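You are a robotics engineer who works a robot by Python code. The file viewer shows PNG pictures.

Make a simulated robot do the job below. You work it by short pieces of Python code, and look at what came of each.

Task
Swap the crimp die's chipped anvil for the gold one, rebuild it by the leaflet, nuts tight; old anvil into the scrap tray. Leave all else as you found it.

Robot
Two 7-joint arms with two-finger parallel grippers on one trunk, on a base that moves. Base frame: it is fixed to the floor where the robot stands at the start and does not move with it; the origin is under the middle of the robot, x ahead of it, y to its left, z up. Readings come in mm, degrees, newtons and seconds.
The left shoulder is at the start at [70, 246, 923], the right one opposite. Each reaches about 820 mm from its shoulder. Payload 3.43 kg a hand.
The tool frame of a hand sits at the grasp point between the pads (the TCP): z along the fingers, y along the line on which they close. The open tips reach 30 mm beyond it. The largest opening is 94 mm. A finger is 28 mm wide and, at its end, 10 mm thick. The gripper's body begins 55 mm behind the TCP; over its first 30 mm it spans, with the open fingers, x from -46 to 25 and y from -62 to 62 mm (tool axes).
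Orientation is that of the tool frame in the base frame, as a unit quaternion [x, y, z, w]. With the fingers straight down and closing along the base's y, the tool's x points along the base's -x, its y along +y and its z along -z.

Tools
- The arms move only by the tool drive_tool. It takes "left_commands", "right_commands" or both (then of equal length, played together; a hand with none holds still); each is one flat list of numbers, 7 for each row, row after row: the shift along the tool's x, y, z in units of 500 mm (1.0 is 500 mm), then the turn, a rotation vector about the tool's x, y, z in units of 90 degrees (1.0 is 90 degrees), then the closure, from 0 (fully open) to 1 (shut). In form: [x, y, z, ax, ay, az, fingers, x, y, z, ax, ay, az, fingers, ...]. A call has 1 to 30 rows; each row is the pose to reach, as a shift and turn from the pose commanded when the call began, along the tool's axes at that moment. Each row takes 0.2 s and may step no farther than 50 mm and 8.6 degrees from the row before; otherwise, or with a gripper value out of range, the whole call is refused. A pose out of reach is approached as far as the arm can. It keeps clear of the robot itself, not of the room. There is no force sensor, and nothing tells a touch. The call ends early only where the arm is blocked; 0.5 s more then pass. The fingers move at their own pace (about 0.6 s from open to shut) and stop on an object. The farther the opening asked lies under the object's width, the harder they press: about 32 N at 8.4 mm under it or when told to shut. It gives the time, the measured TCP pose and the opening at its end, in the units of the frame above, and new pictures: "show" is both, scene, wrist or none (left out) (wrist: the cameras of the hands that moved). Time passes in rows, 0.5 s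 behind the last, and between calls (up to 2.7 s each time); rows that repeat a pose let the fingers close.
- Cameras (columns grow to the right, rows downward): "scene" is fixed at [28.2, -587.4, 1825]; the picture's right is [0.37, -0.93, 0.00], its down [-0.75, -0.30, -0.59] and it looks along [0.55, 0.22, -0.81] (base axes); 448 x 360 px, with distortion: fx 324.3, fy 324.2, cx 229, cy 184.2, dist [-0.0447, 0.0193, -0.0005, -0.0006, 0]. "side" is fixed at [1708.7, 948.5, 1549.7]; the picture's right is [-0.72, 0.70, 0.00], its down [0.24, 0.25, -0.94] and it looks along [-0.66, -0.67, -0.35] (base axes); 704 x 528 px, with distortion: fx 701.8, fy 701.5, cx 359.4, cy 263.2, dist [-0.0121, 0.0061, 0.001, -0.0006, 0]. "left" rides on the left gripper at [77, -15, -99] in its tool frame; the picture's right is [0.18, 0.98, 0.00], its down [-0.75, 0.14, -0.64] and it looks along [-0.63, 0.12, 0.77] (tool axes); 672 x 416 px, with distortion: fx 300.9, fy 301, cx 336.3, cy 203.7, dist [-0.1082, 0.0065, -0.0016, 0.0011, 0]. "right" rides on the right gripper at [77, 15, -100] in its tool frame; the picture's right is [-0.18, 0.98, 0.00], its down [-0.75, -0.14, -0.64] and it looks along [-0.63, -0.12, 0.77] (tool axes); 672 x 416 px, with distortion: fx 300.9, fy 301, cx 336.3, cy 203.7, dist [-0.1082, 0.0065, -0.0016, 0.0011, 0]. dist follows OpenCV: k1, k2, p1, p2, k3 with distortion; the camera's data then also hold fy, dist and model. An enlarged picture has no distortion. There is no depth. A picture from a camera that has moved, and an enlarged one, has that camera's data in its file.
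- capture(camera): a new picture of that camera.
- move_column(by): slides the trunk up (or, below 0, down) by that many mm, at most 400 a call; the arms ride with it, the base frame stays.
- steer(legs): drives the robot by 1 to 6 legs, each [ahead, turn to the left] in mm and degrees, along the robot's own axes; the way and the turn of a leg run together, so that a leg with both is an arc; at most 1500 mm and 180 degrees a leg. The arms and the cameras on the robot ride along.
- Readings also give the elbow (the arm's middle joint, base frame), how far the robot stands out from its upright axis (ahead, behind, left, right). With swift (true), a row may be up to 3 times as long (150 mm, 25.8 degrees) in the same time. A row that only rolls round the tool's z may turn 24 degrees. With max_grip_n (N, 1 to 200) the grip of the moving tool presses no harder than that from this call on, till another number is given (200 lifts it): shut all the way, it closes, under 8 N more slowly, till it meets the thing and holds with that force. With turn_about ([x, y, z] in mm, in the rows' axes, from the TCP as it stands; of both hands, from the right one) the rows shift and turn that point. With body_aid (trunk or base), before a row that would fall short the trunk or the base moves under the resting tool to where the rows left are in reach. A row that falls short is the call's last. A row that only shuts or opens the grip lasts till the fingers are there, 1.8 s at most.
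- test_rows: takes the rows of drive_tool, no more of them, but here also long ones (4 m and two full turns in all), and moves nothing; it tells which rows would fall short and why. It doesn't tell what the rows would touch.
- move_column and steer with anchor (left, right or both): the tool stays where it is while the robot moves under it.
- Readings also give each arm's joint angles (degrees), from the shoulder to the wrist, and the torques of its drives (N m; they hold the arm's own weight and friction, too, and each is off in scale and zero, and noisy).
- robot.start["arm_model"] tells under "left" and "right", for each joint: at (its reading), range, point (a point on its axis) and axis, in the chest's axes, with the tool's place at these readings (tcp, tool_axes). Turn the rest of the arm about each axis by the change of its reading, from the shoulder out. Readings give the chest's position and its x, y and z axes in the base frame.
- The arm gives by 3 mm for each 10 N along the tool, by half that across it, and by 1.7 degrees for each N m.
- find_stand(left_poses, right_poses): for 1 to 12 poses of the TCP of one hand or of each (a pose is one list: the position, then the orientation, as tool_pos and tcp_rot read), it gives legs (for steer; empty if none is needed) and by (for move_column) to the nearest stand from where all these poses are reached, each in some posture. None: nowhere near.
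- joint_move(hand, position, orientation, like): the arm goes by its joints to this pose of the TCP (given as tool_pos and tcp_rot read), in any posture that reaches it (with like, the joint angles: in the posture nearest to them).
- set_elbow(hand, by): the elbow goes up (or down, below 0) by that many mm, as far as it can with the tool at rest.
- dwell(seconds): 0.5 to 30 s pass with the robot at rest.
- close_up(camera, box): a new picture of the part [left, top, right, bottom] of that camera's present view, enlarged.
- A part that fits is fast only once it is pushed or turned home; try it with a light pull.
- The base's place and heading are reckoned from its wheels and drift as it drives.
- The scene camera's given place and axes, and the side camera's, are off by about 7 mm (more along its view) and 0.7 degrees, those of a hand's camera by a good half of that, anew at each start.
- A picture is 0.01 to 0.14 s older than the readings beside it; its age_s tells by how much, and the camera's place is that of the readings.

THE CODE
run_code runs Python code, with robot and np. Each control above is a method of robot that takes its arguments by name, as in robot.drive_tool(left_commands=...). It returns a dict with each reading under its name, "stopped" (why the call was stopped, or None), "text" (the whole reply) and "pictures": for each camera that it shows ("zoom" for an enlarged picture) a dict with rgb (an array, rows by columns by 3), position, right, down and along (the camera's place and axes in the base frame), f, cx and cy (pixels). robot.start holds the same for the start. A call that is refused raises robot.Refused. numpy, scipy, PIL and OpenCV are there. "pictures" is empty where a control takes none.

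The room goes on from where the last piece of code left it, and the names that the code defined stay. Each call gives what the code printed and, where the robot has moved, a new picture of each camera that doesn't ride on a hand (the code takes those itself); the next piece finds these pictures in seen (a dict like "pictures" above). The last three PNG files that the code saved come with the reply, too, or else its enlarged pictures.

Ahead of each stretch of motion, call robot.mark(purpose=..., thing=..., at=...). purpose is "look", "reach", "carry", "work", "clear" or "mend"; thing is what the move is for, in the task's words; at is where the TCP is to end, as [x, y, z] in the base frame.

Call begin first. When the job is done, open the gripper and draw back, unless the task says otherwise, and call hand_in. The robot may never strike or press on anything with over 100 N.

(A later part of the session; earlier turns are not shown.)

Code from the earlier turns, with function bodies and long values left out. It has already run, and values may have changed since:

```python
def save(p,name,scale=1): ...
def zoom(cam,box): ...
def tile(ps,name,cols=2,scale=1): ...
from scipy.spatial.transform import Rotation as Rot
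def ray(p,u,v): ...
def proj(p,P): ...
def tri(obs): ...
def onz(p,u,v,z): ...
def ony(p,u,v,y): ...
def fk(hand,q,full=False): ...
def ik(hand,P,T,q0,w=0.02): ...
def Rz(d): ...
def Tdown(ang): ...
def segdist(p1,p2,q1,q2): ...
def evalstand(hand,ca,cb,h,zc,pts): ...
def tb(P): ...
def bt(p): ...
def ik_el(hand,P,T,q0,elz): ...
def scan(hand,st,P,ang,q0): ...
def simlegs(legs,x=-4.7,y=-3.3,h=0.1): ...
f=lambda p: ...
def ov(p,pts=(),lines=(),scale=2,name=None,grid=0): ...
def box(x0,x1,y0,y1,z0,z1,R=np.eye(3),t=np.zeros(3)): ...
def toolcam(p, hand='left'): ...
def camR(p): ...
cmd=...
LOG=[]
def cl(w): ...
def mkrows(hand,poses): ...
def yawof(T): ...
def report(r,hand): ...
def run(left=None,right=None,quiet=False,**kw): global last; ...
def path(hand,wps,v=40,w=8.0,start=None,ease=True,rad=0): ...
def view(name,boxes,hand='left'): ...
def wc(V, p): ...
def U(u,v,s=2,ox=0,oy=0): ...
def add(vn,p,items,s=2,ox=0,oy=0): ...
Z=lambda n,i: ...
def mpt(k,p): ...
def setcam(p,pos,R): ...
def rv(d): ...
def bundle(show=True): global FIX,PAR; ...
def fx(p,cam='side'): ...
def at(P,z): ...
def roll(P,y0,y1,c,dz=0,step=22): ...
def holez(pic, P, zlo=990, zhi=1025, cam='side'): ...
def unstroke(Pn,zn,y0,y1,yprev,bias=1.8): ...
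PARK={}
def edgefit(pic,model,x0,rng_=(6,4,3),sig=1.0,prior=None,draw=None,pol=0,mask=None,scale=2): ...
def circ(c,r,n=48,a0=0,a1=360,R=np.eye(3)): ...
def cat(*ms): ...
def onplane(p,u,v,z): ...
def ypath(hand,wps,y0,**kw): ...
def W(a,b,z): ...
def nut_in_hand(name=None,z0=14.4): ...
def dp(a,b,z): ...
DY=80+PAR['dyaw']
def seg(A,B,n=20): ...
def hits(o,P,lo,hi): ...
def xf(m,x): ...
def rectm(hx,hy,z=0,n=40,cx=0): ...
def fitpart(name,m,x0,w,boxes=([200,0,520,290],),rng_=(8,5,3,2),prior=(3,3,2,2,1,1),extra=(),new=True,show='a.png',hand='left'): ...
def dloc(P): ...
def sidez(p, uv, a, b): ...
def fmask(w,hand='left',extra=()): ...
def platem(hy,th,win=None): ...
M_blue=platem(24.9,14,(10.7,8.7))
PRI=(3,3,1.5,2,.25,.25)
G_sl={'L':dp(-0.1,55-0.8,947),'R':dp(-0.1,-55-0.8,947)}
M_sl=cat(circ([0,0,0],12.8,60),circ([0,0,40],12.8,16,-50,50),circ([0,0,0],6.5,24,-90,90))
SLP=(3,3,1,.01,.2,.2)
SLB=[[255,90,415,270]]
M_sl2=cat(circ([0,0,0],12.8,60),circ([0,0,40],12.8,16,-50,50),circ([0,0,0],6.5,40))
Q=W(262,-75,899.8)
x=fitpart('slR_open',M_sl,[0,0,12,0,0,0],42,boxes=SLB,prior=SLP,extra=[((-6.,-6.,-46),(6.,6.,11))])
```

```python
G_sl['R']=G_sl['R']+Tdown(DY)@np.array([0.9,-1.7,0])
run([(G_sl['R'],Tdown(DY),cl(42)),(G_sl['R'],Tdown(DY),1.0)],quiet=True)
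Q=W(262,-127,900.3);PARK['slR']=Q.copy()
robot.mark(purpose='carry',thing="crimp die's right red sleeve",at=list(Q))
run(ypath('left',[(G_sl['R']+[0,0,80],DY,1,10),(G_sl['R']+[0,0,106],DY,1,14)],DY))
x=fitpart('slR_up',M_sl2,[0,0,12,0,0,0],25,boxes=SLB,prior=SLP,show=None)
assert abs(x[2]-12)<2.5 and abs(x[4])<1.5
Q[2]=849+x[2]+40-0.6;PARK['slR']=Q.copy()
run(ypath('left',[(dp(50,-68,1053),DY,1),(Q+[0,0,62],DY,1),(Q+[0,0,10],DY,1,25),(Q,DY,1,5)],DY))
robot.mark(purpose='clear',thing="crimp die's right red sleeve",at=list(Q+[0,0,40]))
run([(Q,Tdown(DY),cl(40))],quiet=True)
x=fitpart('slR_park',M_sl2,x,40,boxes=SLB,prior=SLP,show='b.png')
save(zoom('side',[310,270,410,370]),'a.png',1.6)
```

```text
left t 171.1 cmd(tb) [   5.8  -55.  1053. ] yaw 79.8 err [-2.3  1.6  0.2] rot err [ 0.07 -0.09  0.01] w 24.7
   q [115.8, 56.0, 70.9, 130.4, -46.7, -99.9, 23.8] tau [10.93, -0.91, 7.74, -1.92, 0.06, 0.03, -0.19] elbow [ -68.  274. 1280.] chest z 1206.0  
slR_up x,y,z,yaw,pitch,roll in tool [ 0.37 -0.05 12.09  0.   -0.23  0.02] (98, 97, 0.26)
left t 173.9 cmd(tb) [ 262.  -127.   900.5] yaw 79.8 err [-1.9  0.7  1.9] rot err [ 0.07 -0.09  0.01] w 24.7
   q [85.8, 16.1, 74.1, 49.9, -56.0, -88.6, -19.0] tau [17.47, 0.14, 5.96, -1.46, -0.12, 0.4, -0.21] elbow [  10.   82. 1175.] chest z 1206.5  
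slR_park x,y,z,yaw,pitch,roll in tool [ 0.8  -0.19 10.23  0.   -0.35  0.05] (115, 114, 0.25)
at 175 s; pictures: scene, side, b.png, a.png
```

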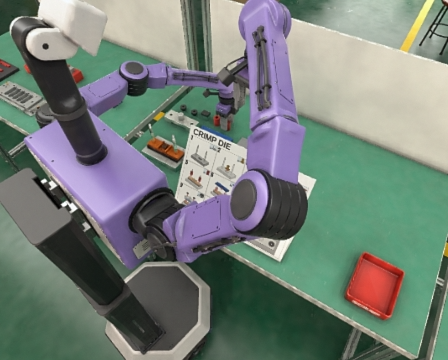

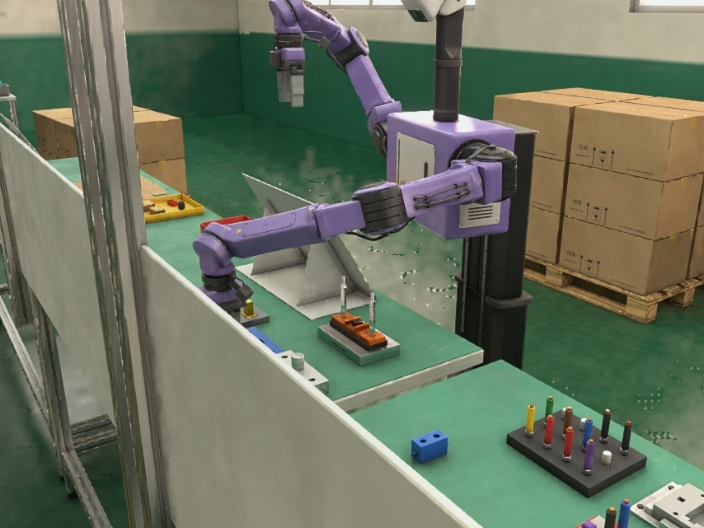

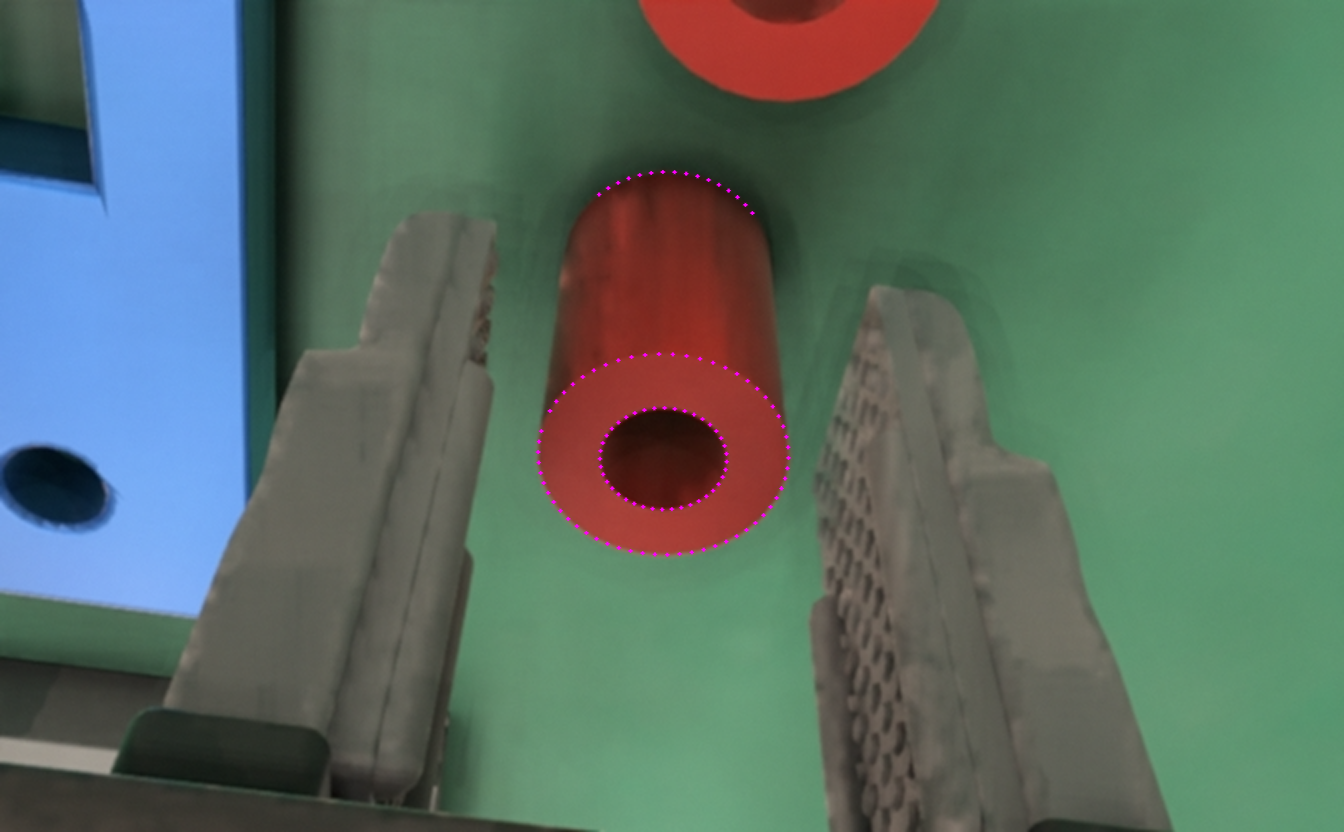

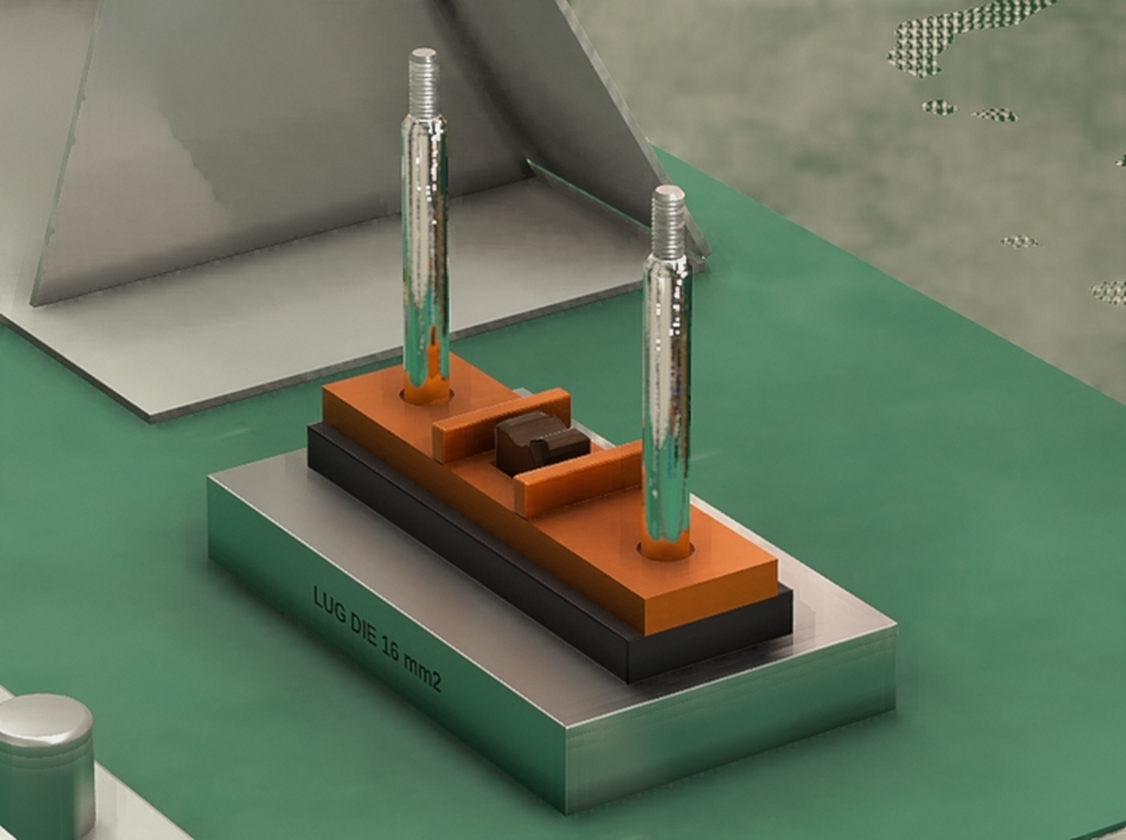

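```python
G_or=dp(0,4.3,917.2)
robot.mark(purpose='reach',thing="crimp die's orange plate",at=list(G_or))
Q=cmd['left'][0].copy()
run(ypath('left',[(Q+[0,0,45],DY,cl(40),20),(dp(90,0,985),DY,cl(54)),(at(G_or,975),DY,cl(56),30),(G_or+[0,0,14],DY,cl(56),18),(G_or,DY,cl(56),8)],DY,rad=0.6))
M_or=platem(20,10)
def posts(x0,ztop,zbot): return [((x0+55-6.5,-6.5,ztop),(x0+55+6.5,6.5,zbot-1)),((x0-55-6.5,-6.5,ztop),(x0-55+6.5,6.5,zbot-1))]
RIB=lambda x0,z:[((x0+15,-21,z-10),(x0+21,21,z-.5)),((x0-21,-21,z-10),(x0-15,21,z-.5))]
x=fitpart('or_open',M_or,[-5,0,22.2,0,0,0],56,prior=PRI,extra=posts(-5,-75,22)+RIB(-5,22))
save(zoom('side',[310,240,410,350]),'b.png',1.6)
```

```text
left t 178.2 cmd(tb) [  7.3   4.3 917.2] yaw 79.8 err [-2.2  1.2  1. ] rot err [-0.01 -0.16  0.17] w 55.6
   q [96.5, 66.8, 63.9, 131.7, -76.4, -87.2, 13.4] tau [9.01, 0.2, 7.45, 0.76, -0.13, 0.22, -0.23] elbow [ -90.  308. 1208.] chest z 1206.4  
or_open x,y,z,yaw,pitch,roll in tool [-4.46  0.2  21.84  0.36  0.01 -0.  ] (57, 57, 0.01)
at 178 s; pictures: scene, side, a.png, b.png
```

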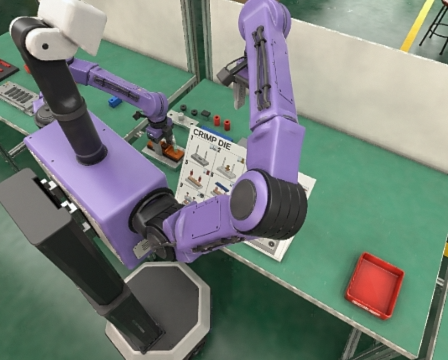

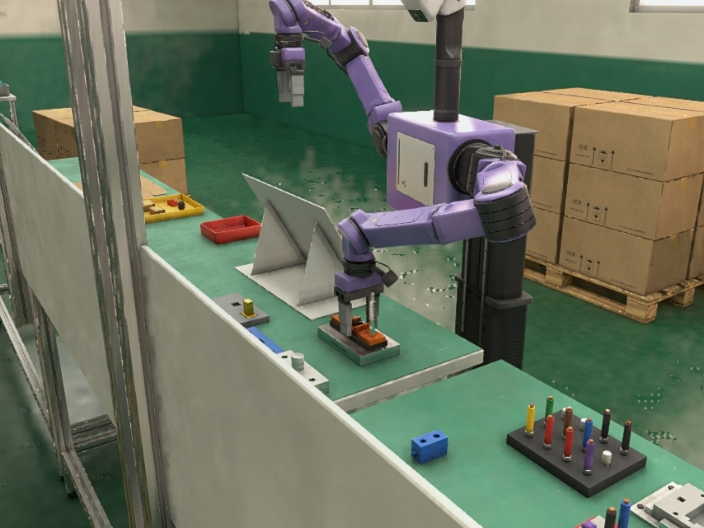

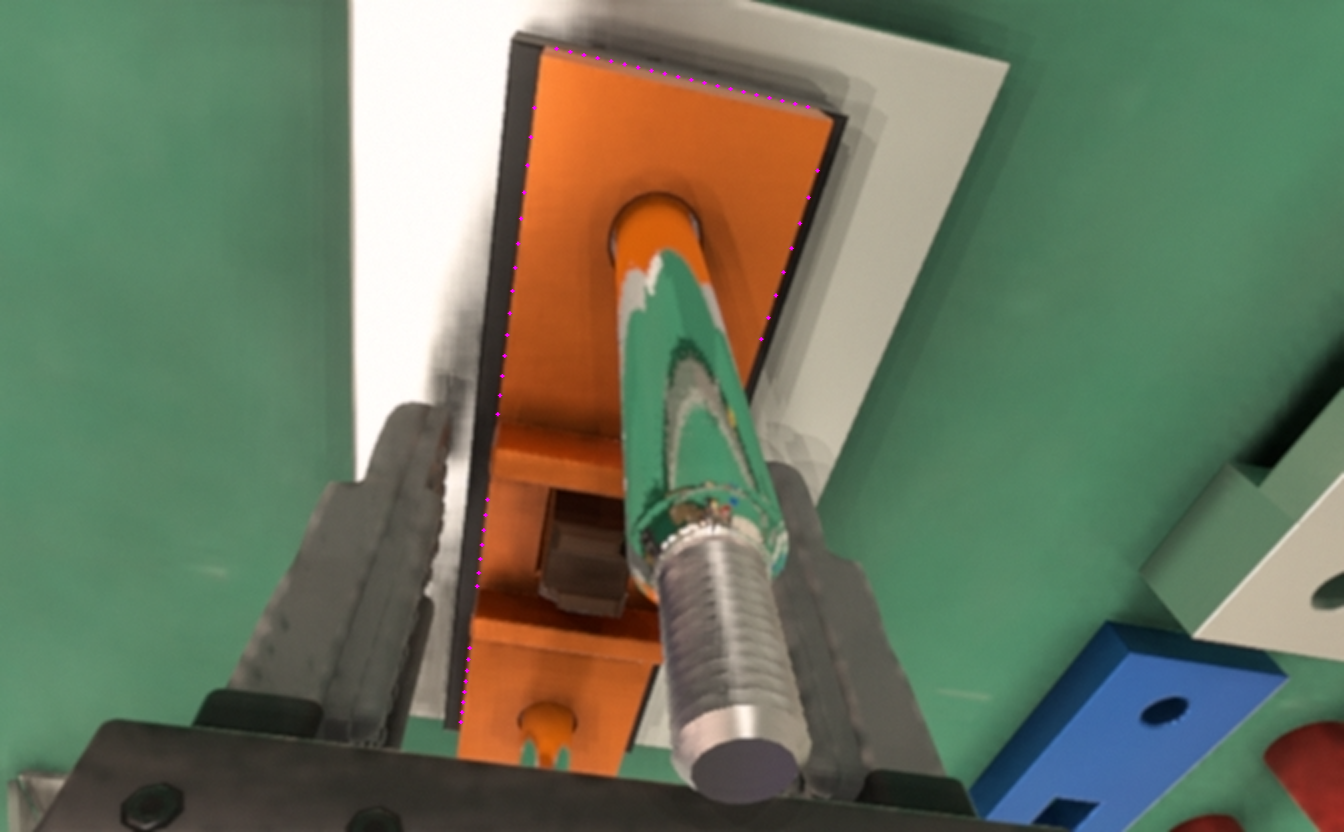

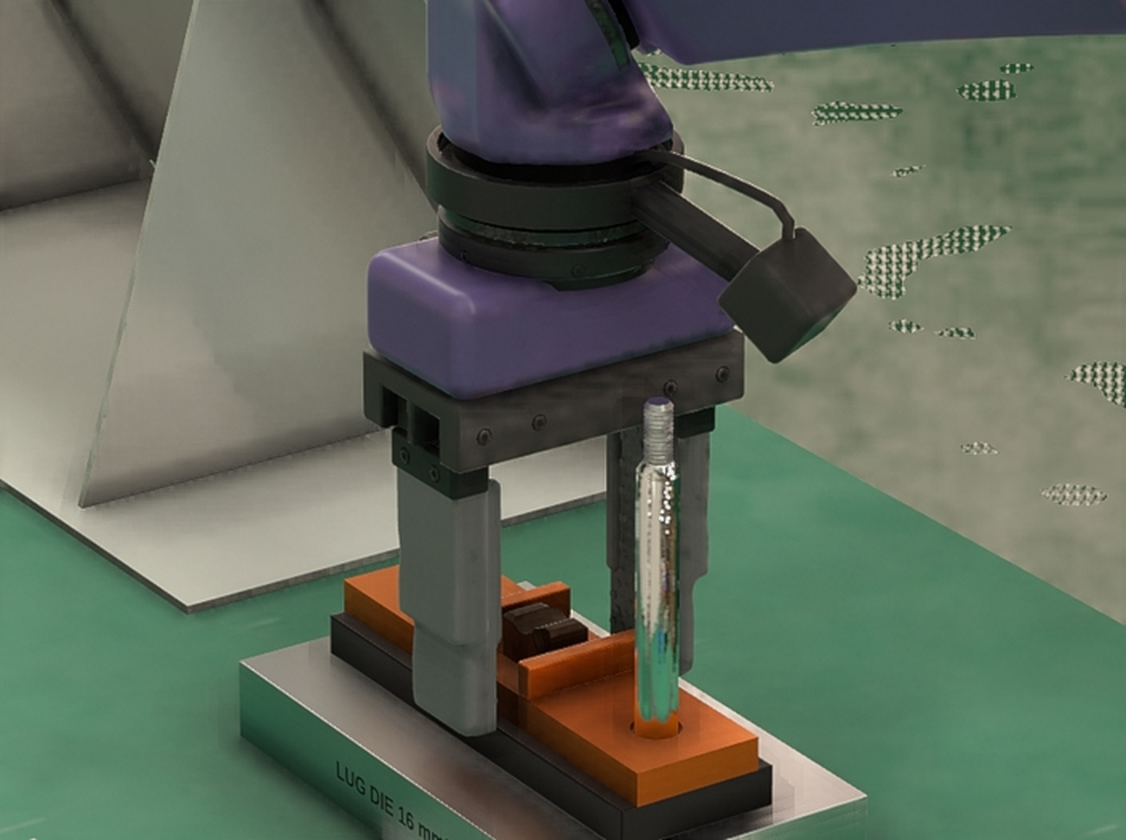

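```python
G_or=G_or+Tdown(DY)@np.array([0,0.15,0]);YO=DY-0.15
run([(G_or,Tdown(YO),cl(56)),(G_or,Tdown(YO),1.0)],quiet=True)
x=fitpart('or_grip',M_or,x,40,prior=PRI,extra=posts(-5,-75,22)+RIB(-5,22),show=None)
Q=W(112,58,849.3+x[2]+10-0.5);PARK['or']=Q.copy()
robot.mark(purpose='carry',thing="crimp die's orange plate",at=list(Q))
run(ypath('left',[(G_or+[0,0,25],YO,1,6),(G_or+[0,0,90],YO,1,9),(G_or+[0,0,118],YO,1,14)],YO))
x=fitpart('or_up',M_or,x,40,prior=PRI,extra=RIB(-5,22))
save(zoom('side',[300,225,420,380]),'b.png',1.6)
```

```text
or_grip x,y,z,yaw,pitch,roll in tool [-4.32 -0.08 21.71 -0.05  0.02 -0.01] (47, 46, 0.02)
left t 182.8 cmd(tb) [   7.5    4.3 1035.2] yaw 79.6 err [-1.7  2.2 -0.4] rot err [-0.01 -0.16 -0.08] w 40.0
   q [112.6, 69.8, 70.6, 134.9, -50.7, -104.0, 17.7] tau [9.61, -0.54, 8.28, -1.55, 0.01, 0.02, -0.23] elbow [-106.  323. 1245.] chest z 1205.7  
or_up x,y,z,yaw,pitch,roll in tool [-4.48  0.   22.64  0.04 -0.   -0.02] (65, 65, 0.11)
at 183 s; pictures: scene, side, a.png, b.png
```

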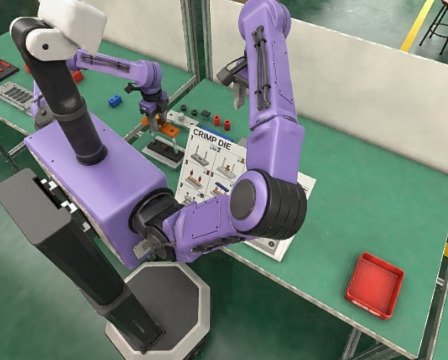

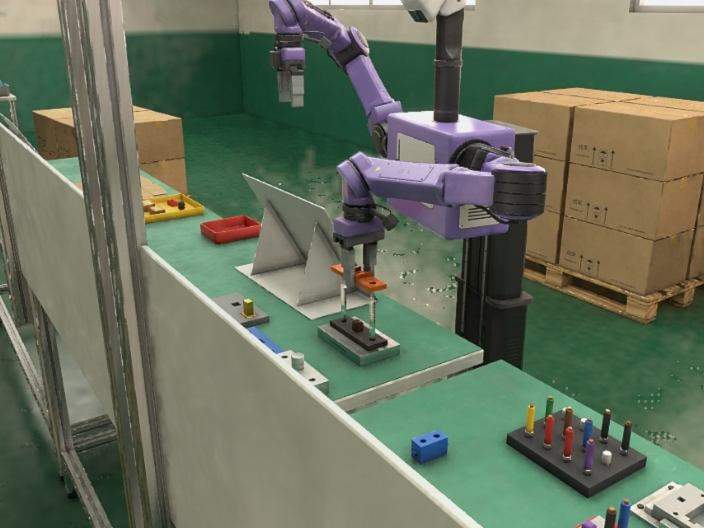

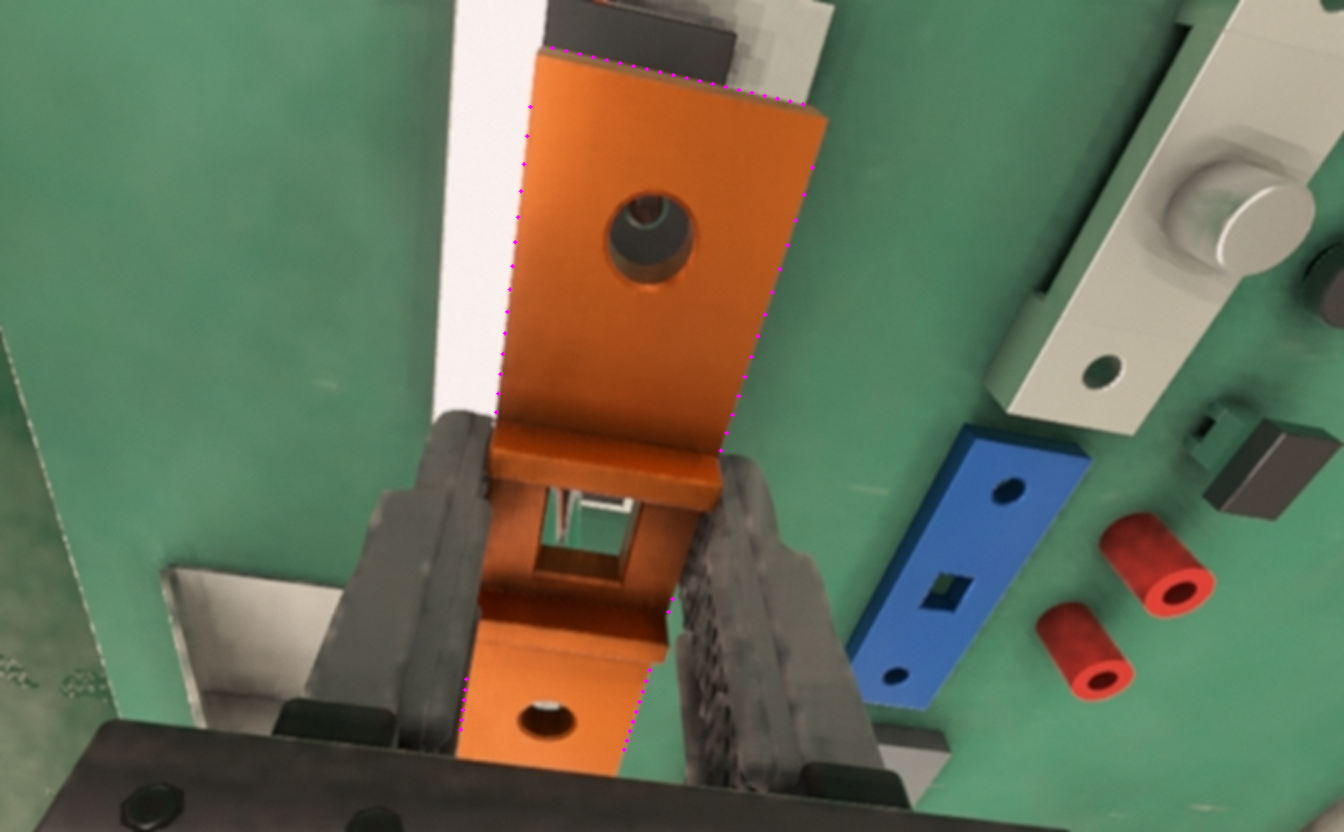

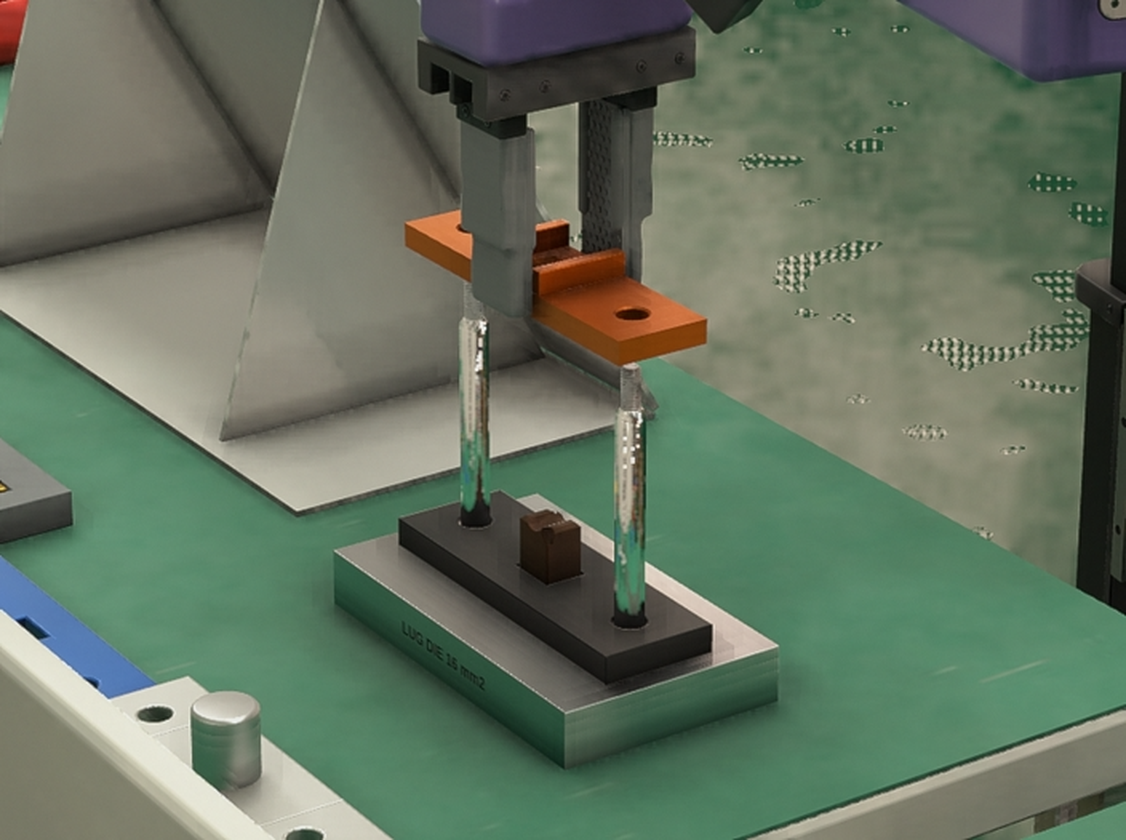

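```python
Q=W(112,62,881.2);PARK['or']=Q.copy()
run(ypath('left',[(dp(62,38,1035),YO,1),(Q+[0,0,75],YO,1),(Q+[0,0,12],YO,1,25),(Q,YO,1,6)],YO))
robot.mark(purpose='clear',thing="crimp die's orange plate",at=list(Q+[0,0,40]))
run([(Q,Tdown(YO),cl(53))],quiet=True)
x=fitpart('or_park',M_or,x,53,prior=PRI,extra=RIB(-5,22),show=None)
G_bk=dp(0.1,4.6,905.3)
robot.mark(purpose='reach',thing="crimp die's black plate",at=list(G_bk))
run(ypath('left',[(Q+[0,0,40],YO,cl(53),20),(dp(78,4.6,975),YO,cl(62)),(at(G_bk,972),YO,cl(65),30),(G_bk+[0,0,14],YO,cl(64),18),(G_bk,YO,cl(64),8)],YO,rad=0.6))
M_bk=platem(24.9,12)
x=fitpart('bk_open',M_bk,[-5,0,20.2,0,0,0],64,prior=PRI,extra=posts(-5,-87,20))
save(zoom('side',[310,240,410,350]),'b.png',1.6)
```

```text
left t 185.3 cmd(tb) [112.   62.  881.2] yaw 79.6 err [-0.5  0.5  0.9] rot err [ 0.07 -0.09 -0.08] w 40.0
   q [90.9, 65.3, 66.6, 108.7, -74.1, -81.2, -10.5] tau [11.91, 1.37, 9.35, 0.36, -0.11, 0.04, -0.14] elbow [ -84.  304. 1196.] chest z 1205.9  
or_park x,y,z,yaw,pitch,roll in tool [-5.43 -0.25 21.89  0.04 -0.02 -0.03] (78, 78, 0.0)
left t 189.0 cmd(tb) [  7.4   4.6 905.3] yaw 79.6 err [-0.9  0.4 -0. ] rot err [-0.16  0.01 -0.  ] w 64.8
   q [92.6, 66.3, 64.7, 130.2, -79.7, -85.2, 12.3] tau [8.88, 0.88, 7.37, 1.26, -0.11, 0.2, -0.2] elbow [ -86.  308. 1205.] chest z 1212.7  
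bk_open x,y,z,yaw,pitch,roll in tool [-5.8  -0.62 20.61  0.05 -0.02  0.  ] (66, 66, 0.01)
at 189 s; pictures: scene, side, a.png, b.png
```

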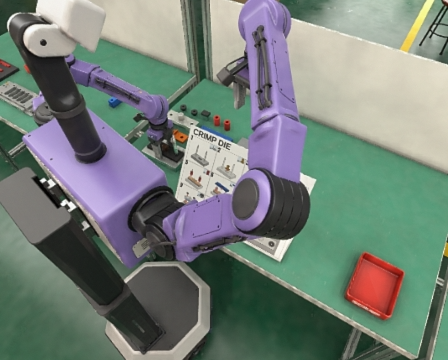

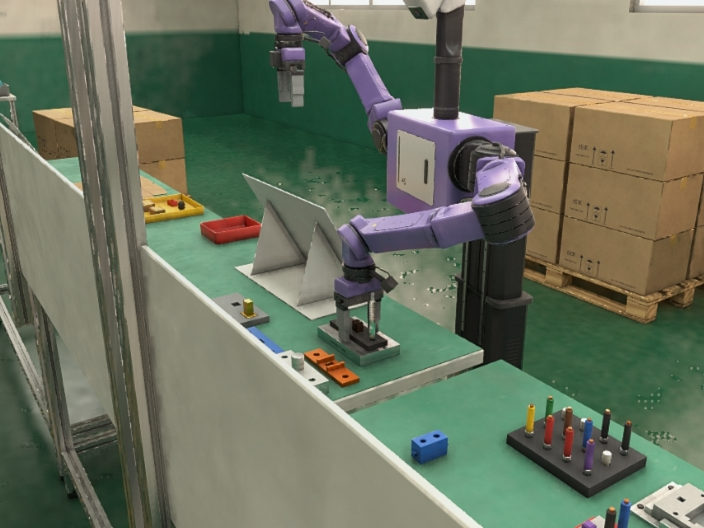

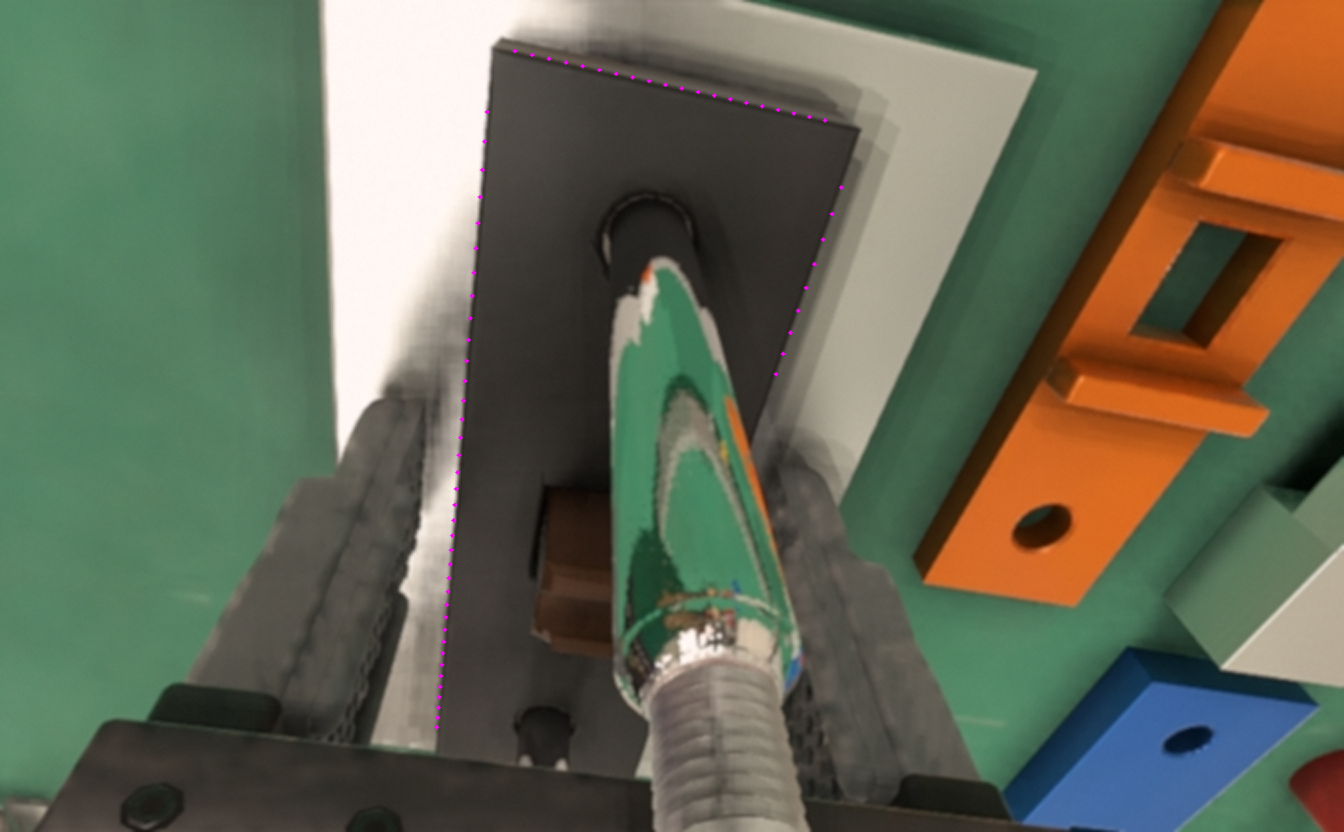

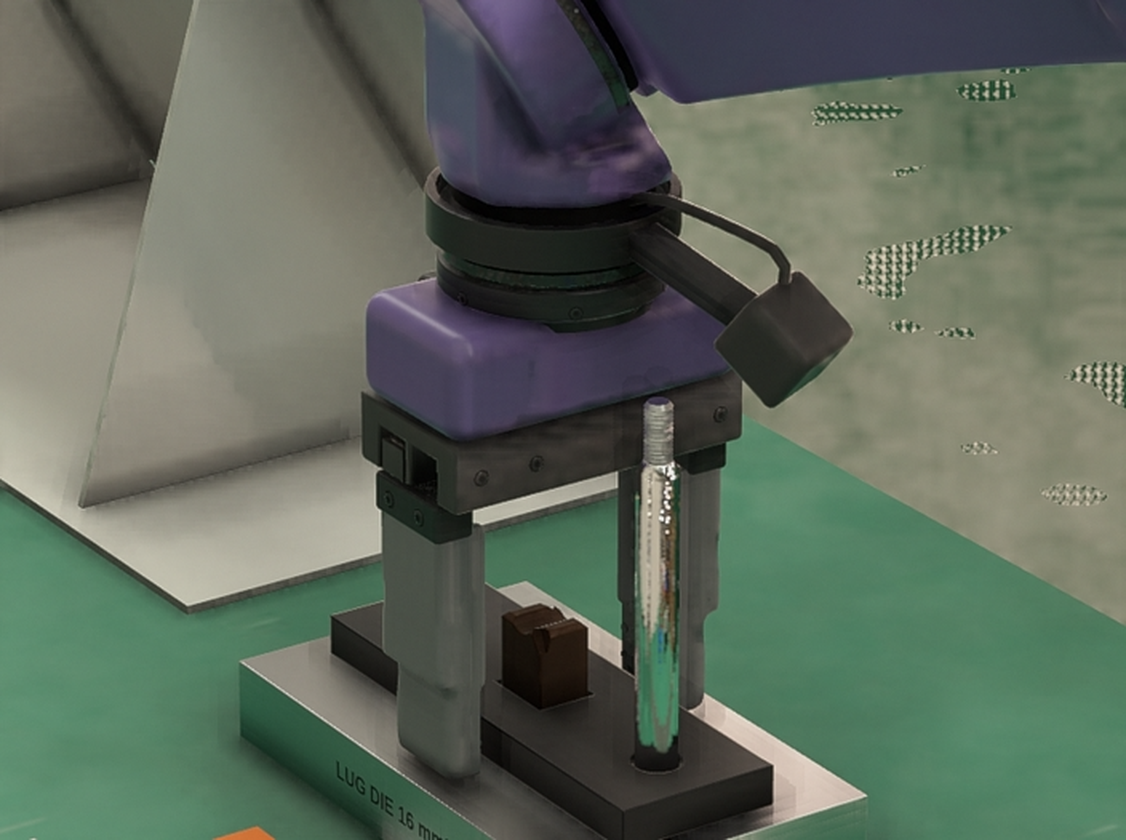

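```python
M_bk=platem(24.9,0)
x=fitpart('bk_open',M_bk,[-4.5,-.6,20.6,0,0,0],64,prior=PRI,extra=posts(-5,-87,20),new=False,show=None,rng_=(3,2,2))
G_bk=G_bk+Tdown(YO)@np.array([0,-0.55,0])
run([(G_bk,Tdown(YO),cl(64)),(G_bk,Tdown(YO),1.0)],quiet=True)
x=fitpart('bk_grip',M_bk,[x[0],0,x[2],0,0,0],50,prior=PRI,extra=posts(-5,-87,20),show=None,rng_=(3,2,2))
Q=W(110,-104,849.3+x[2]+12-0.5);PARK['bk']=Q.copy()
robot.mark(purpose='carry',thing="crimp die's black plate",at=list(Q))
run(ypath('left',[(G_bk+[0,0,36],YO,1,6),(G_bk+[0,0,100],YO,1,9),(G_bk+[0,0,130],YO,1,14)],YO))
x=fitpart('bk_up',M_bk,x,50,prior=PRI,rng_=(3,2,2))
sp3=zoom('side',[315,290,405,370]);save(sp3,'b.png',1.6)
```

```text
bk_open x,y,z,yaw,pitch,roll in tool [-4.44 -0.61 20.65  0.04 -0.01  0.01] (67, 67, 0.02)
bk_grip x,y,z,yaw,pitch,roll in tool [-4.36 -0.19 20.39  0.06  0.    0.01] (53, 52, 0.02)
left t 193.9 cmd(tb) [   6.9    4.6 1035.3] yaw 79.6 err [-1.9  2.   0. ] rot err [-0.16  0.01 -0.  ] w 49.9
   q [110.2, 70.3, 71.8, 135.2, -52.2, -103.7, 17.7] tau [10.81, -1.54, 9.39, -1.2, 0.04, 0.04, -0.15] elbow [-108.  322. 1247.] chest z 1212.6  
bk_up x,y,z,yaw,pitch,roll in tool [-4.3  -0.05 20.64 -0.01  0.05  0.02] (68, 67, 0.04)
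at 194 s; pictures: scene, side, a.png, b.png
```

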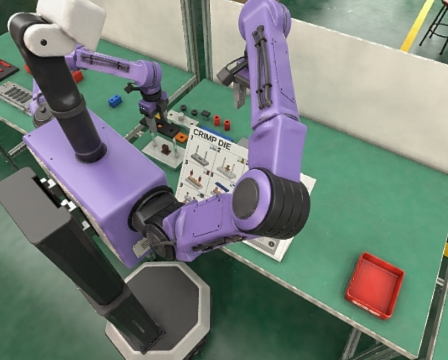

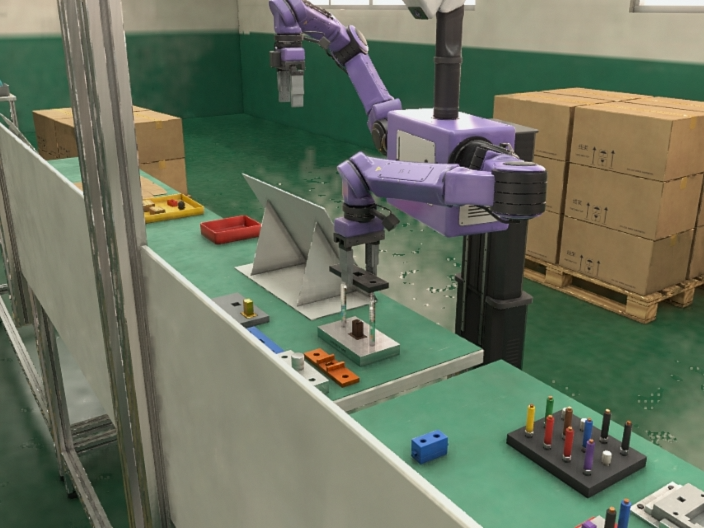

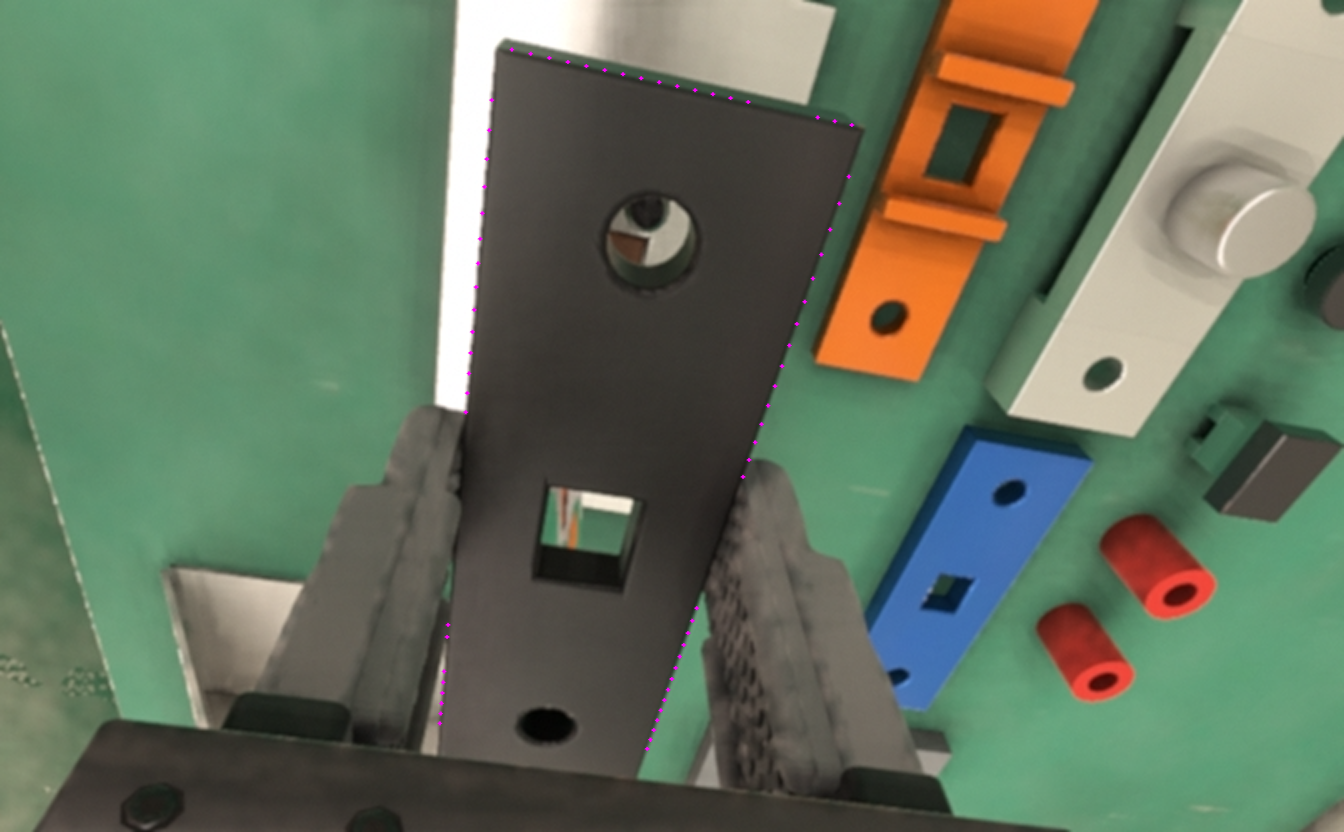

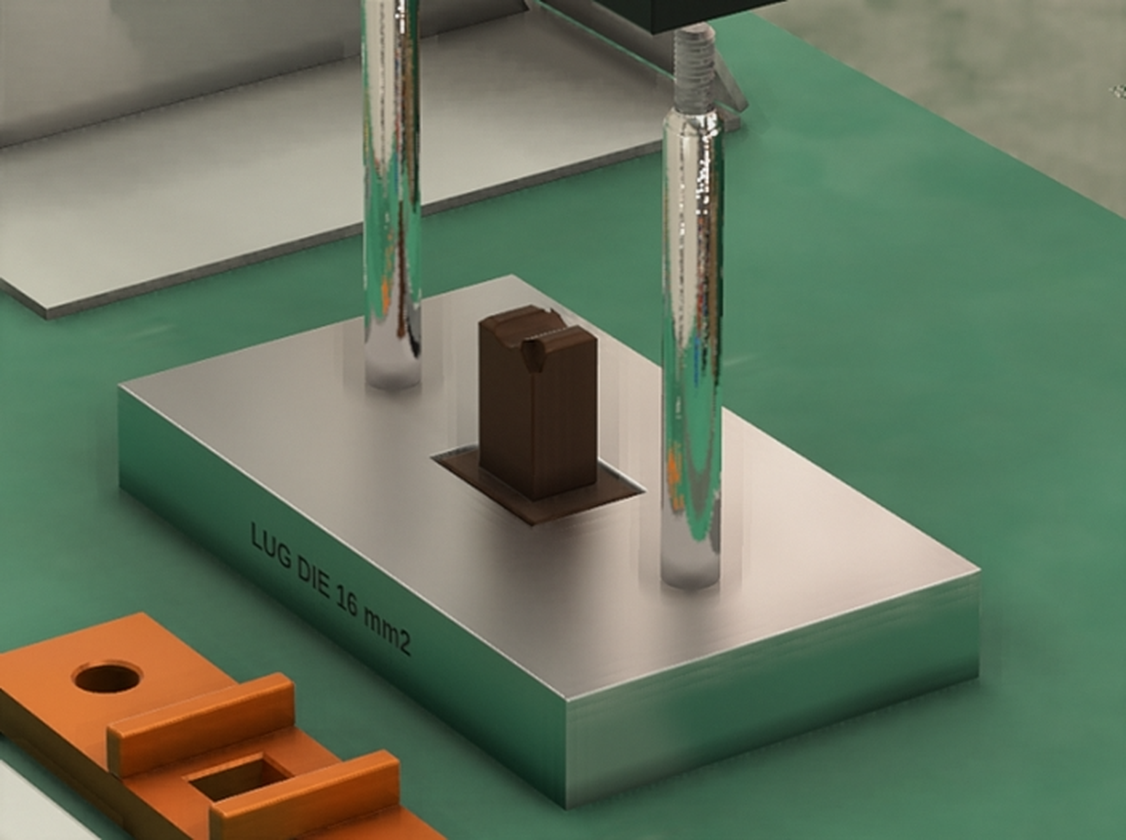

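```python
sp=fx(sp3)
print('pocket',[dloc(onz(sp,*U(*uv,1.6),873.2))[:2].round(1) for uv in ((430,458),(532,526),(646,491))])
print('stem foot',[dloc(onz(sp,*U(*uv,1.6),873.0))[:2].round(1) for uv in ((480,466),(534,501),(597,481))])
print('stem top',sidez(sp,U(597,337,1.6),-8,10),sidez(sp,U(480,324,1.6),8,-10))
Q=W(110,-104,881.4);PARK['bk']=Q.copy()
run(ypath('left',[(dp(62,-55,1035),YO,1),(Q+[0,0,75],YO,1),(Q+[0,0,12],YO,1,25),(Q,YO,1,6)],YO))
robot.mark(purpose='clear',thing="crimp die's black plate",at=list(Q+[0,0,40]))
run([(Q,Tdown(YO),cl(63))],quiet=True)
x=fitpart('bk_park',M_bk,x,63,prior=PRI,show=None,rng_=(3,2,2))
G_an=dp(0,4.0,920)
robot.mark(purpose='reach',thing="chipped anvil",at=list(G_an))
run(ypath('left',[(Q+[0,0,40],YO,cl(63),20),(dp(78,4,975),YO,cl(44)),(at(G_an,972),YO,cl(36),30),(G_an+[0,0,14],YO,cl(34),18),(G_an,YO,cl(34),8)],YO,rad=0.6))
V=view('an_open',[[200,0,520,290],[265,110,405,260]]);tile(V['z'],'a.png',1,2)
```

```text
pocket [array([ 14.9, -18.3]), array([14.8, 19.6]), array([-13.4,  19.3])]
stem foot [array([ 8.2, -9.7]), array([ 7.9, 10. ]), array([-7.9,  9.5])]
stem top (np.float64(905.6), np.float64(1.0)) (np.float64(904.95), np.float64(0.6))
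left t 196.4 cmd(tb) [ 110.  -104.   881.4] yaw 79.6 err [-0.8  0.5  0.1] rot err [-0.16  0.01 -0.  ] w 49.9
   q [89.2, 37.5, 69.4, 98.8, -70.6, -81.9, 7.2] tau [16.36, 1.63, 10.94, 0.27, -0.07, 0.12, -0.23] elbow [  -5.  190. 1191.] chest z 1205.2  
bk_park x,y,z,yaw,pitch,roll in tool [-4.95  0.85 21.32 -0.1   0.17  0.02] (78, 78, 0.02)
left t 200.4 cmd(tb) [  7.3   4.  920. ] yaw 79.6 err [-1.8  0.1 -0.6] rot err [-0.07  0.09 -0.  ] w 34.4
   q [94.5, 67.1, 66.0, 131.5, -76.3, -88.0, 13.1] tau [8.93, 0.12, 7.27, 0.92, -0.16, 0.2, -0.23] elbow [ -91.  313. 1206.] chest z 1209.6
at 200 s; pictures: scene, side, a.png
```

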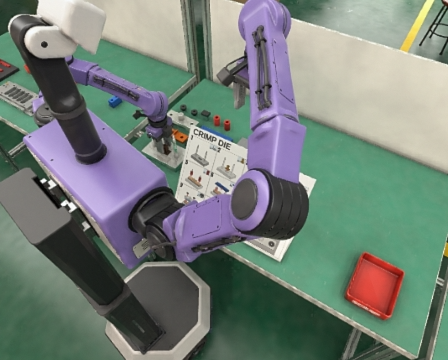

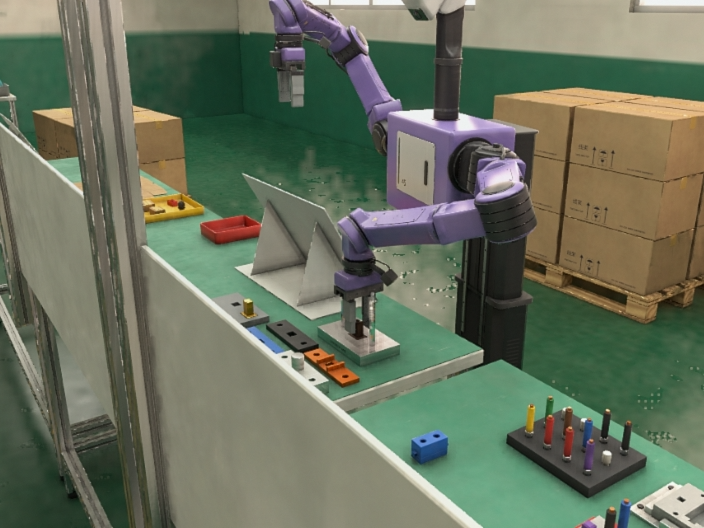

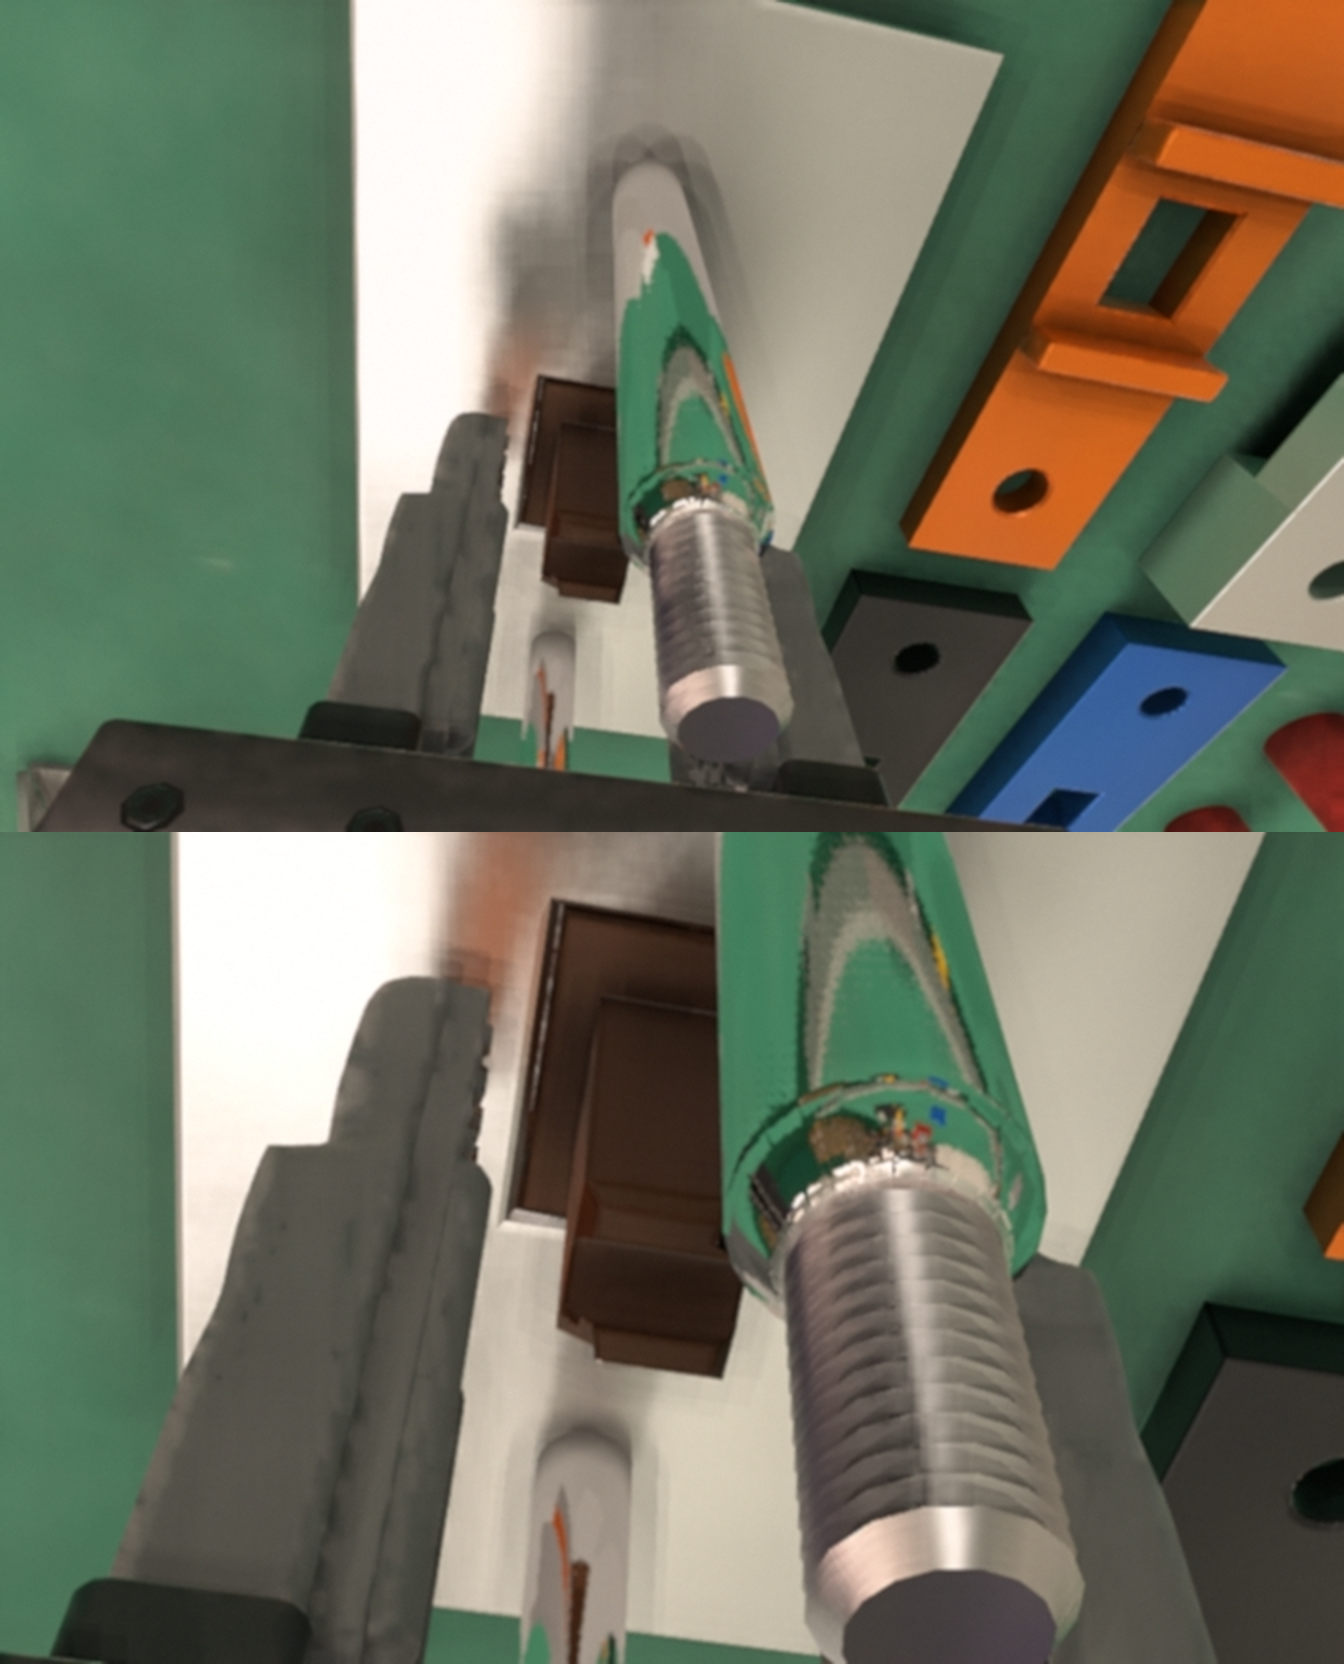

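```python
M_base=rectm(85,49.9)
x=fitpart('an_open',M_base,[-4,0,46.8,0,0,0],34,prior=PRI,extra=posts(-4,-72,46)+[((-15,-9,14),(7,9,46))],new=False,rng_=(6,3,2))
# right arm's offset between commanded and read poses
errs=np.array([np.array(l[3]['right_tool_pos'])-cmd['right'][0] for l in LOG]);print('right err',errs.mean(0),errs.std(0),errs[-6:])
el=np.array([np.array(l[3]['left_tool_pos'])-l[1] for l in LOG if l[0]=='left']);print('left err',np.median(el,0),el.std(0))
print([ (l[3]['chest position'][2],l[3]['right_tool_pos'][2]) for l in LOG[-8:]])
rq=Rot.from_quat([l[3]['right_tcp_rot'] for l in LOG]).mean().as_matrix();print(np.degrees(Rot.from_matrix(rq@cmd['right'][1].T).as_rotvec()))
lq=Rot.from_matrix([Rot.from_quat(l[3]['left_tcp_rot']).as_matrix()@l[2].T for l in LOG]).mean();print(np.degrees(lq.as_rotvec()))
```

```text
an_open x,y,z,yaw,pitch,roll in tool [-3.87  0.52 47.35  0.06 -0.    0.  ] (56, 56, 0.0)
right err [-1.6   0.66  1.36] [0.46 0.42 0.77] [[-1.41  0.47  2.  ]
 [-1.31  0.67  2.  ]
 [-1.61  0.97  1.6 ]
 [-1.31  0.87  1.6 ]
 [-2.31  1.47 -0.4 ]
 [-2.11  1.47 -0.4 ]]
left err [-1.5   1.38 -0.14] [0.69 0.79 0.99]
[(1205.9, 1344.0), (1206.0, 1344.0), (1212.7, 1344.0), (1212.7, 1344.0), (1212.6, 1343.6), (1205.2, 1343.6), (1209.0, 1341.6), (1209.6, 1341.6)]
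[ 0.09 -0.1  -0.04]
[ 0.03 -0.09 -0.07]
at 200 s; pictures: a.png
```

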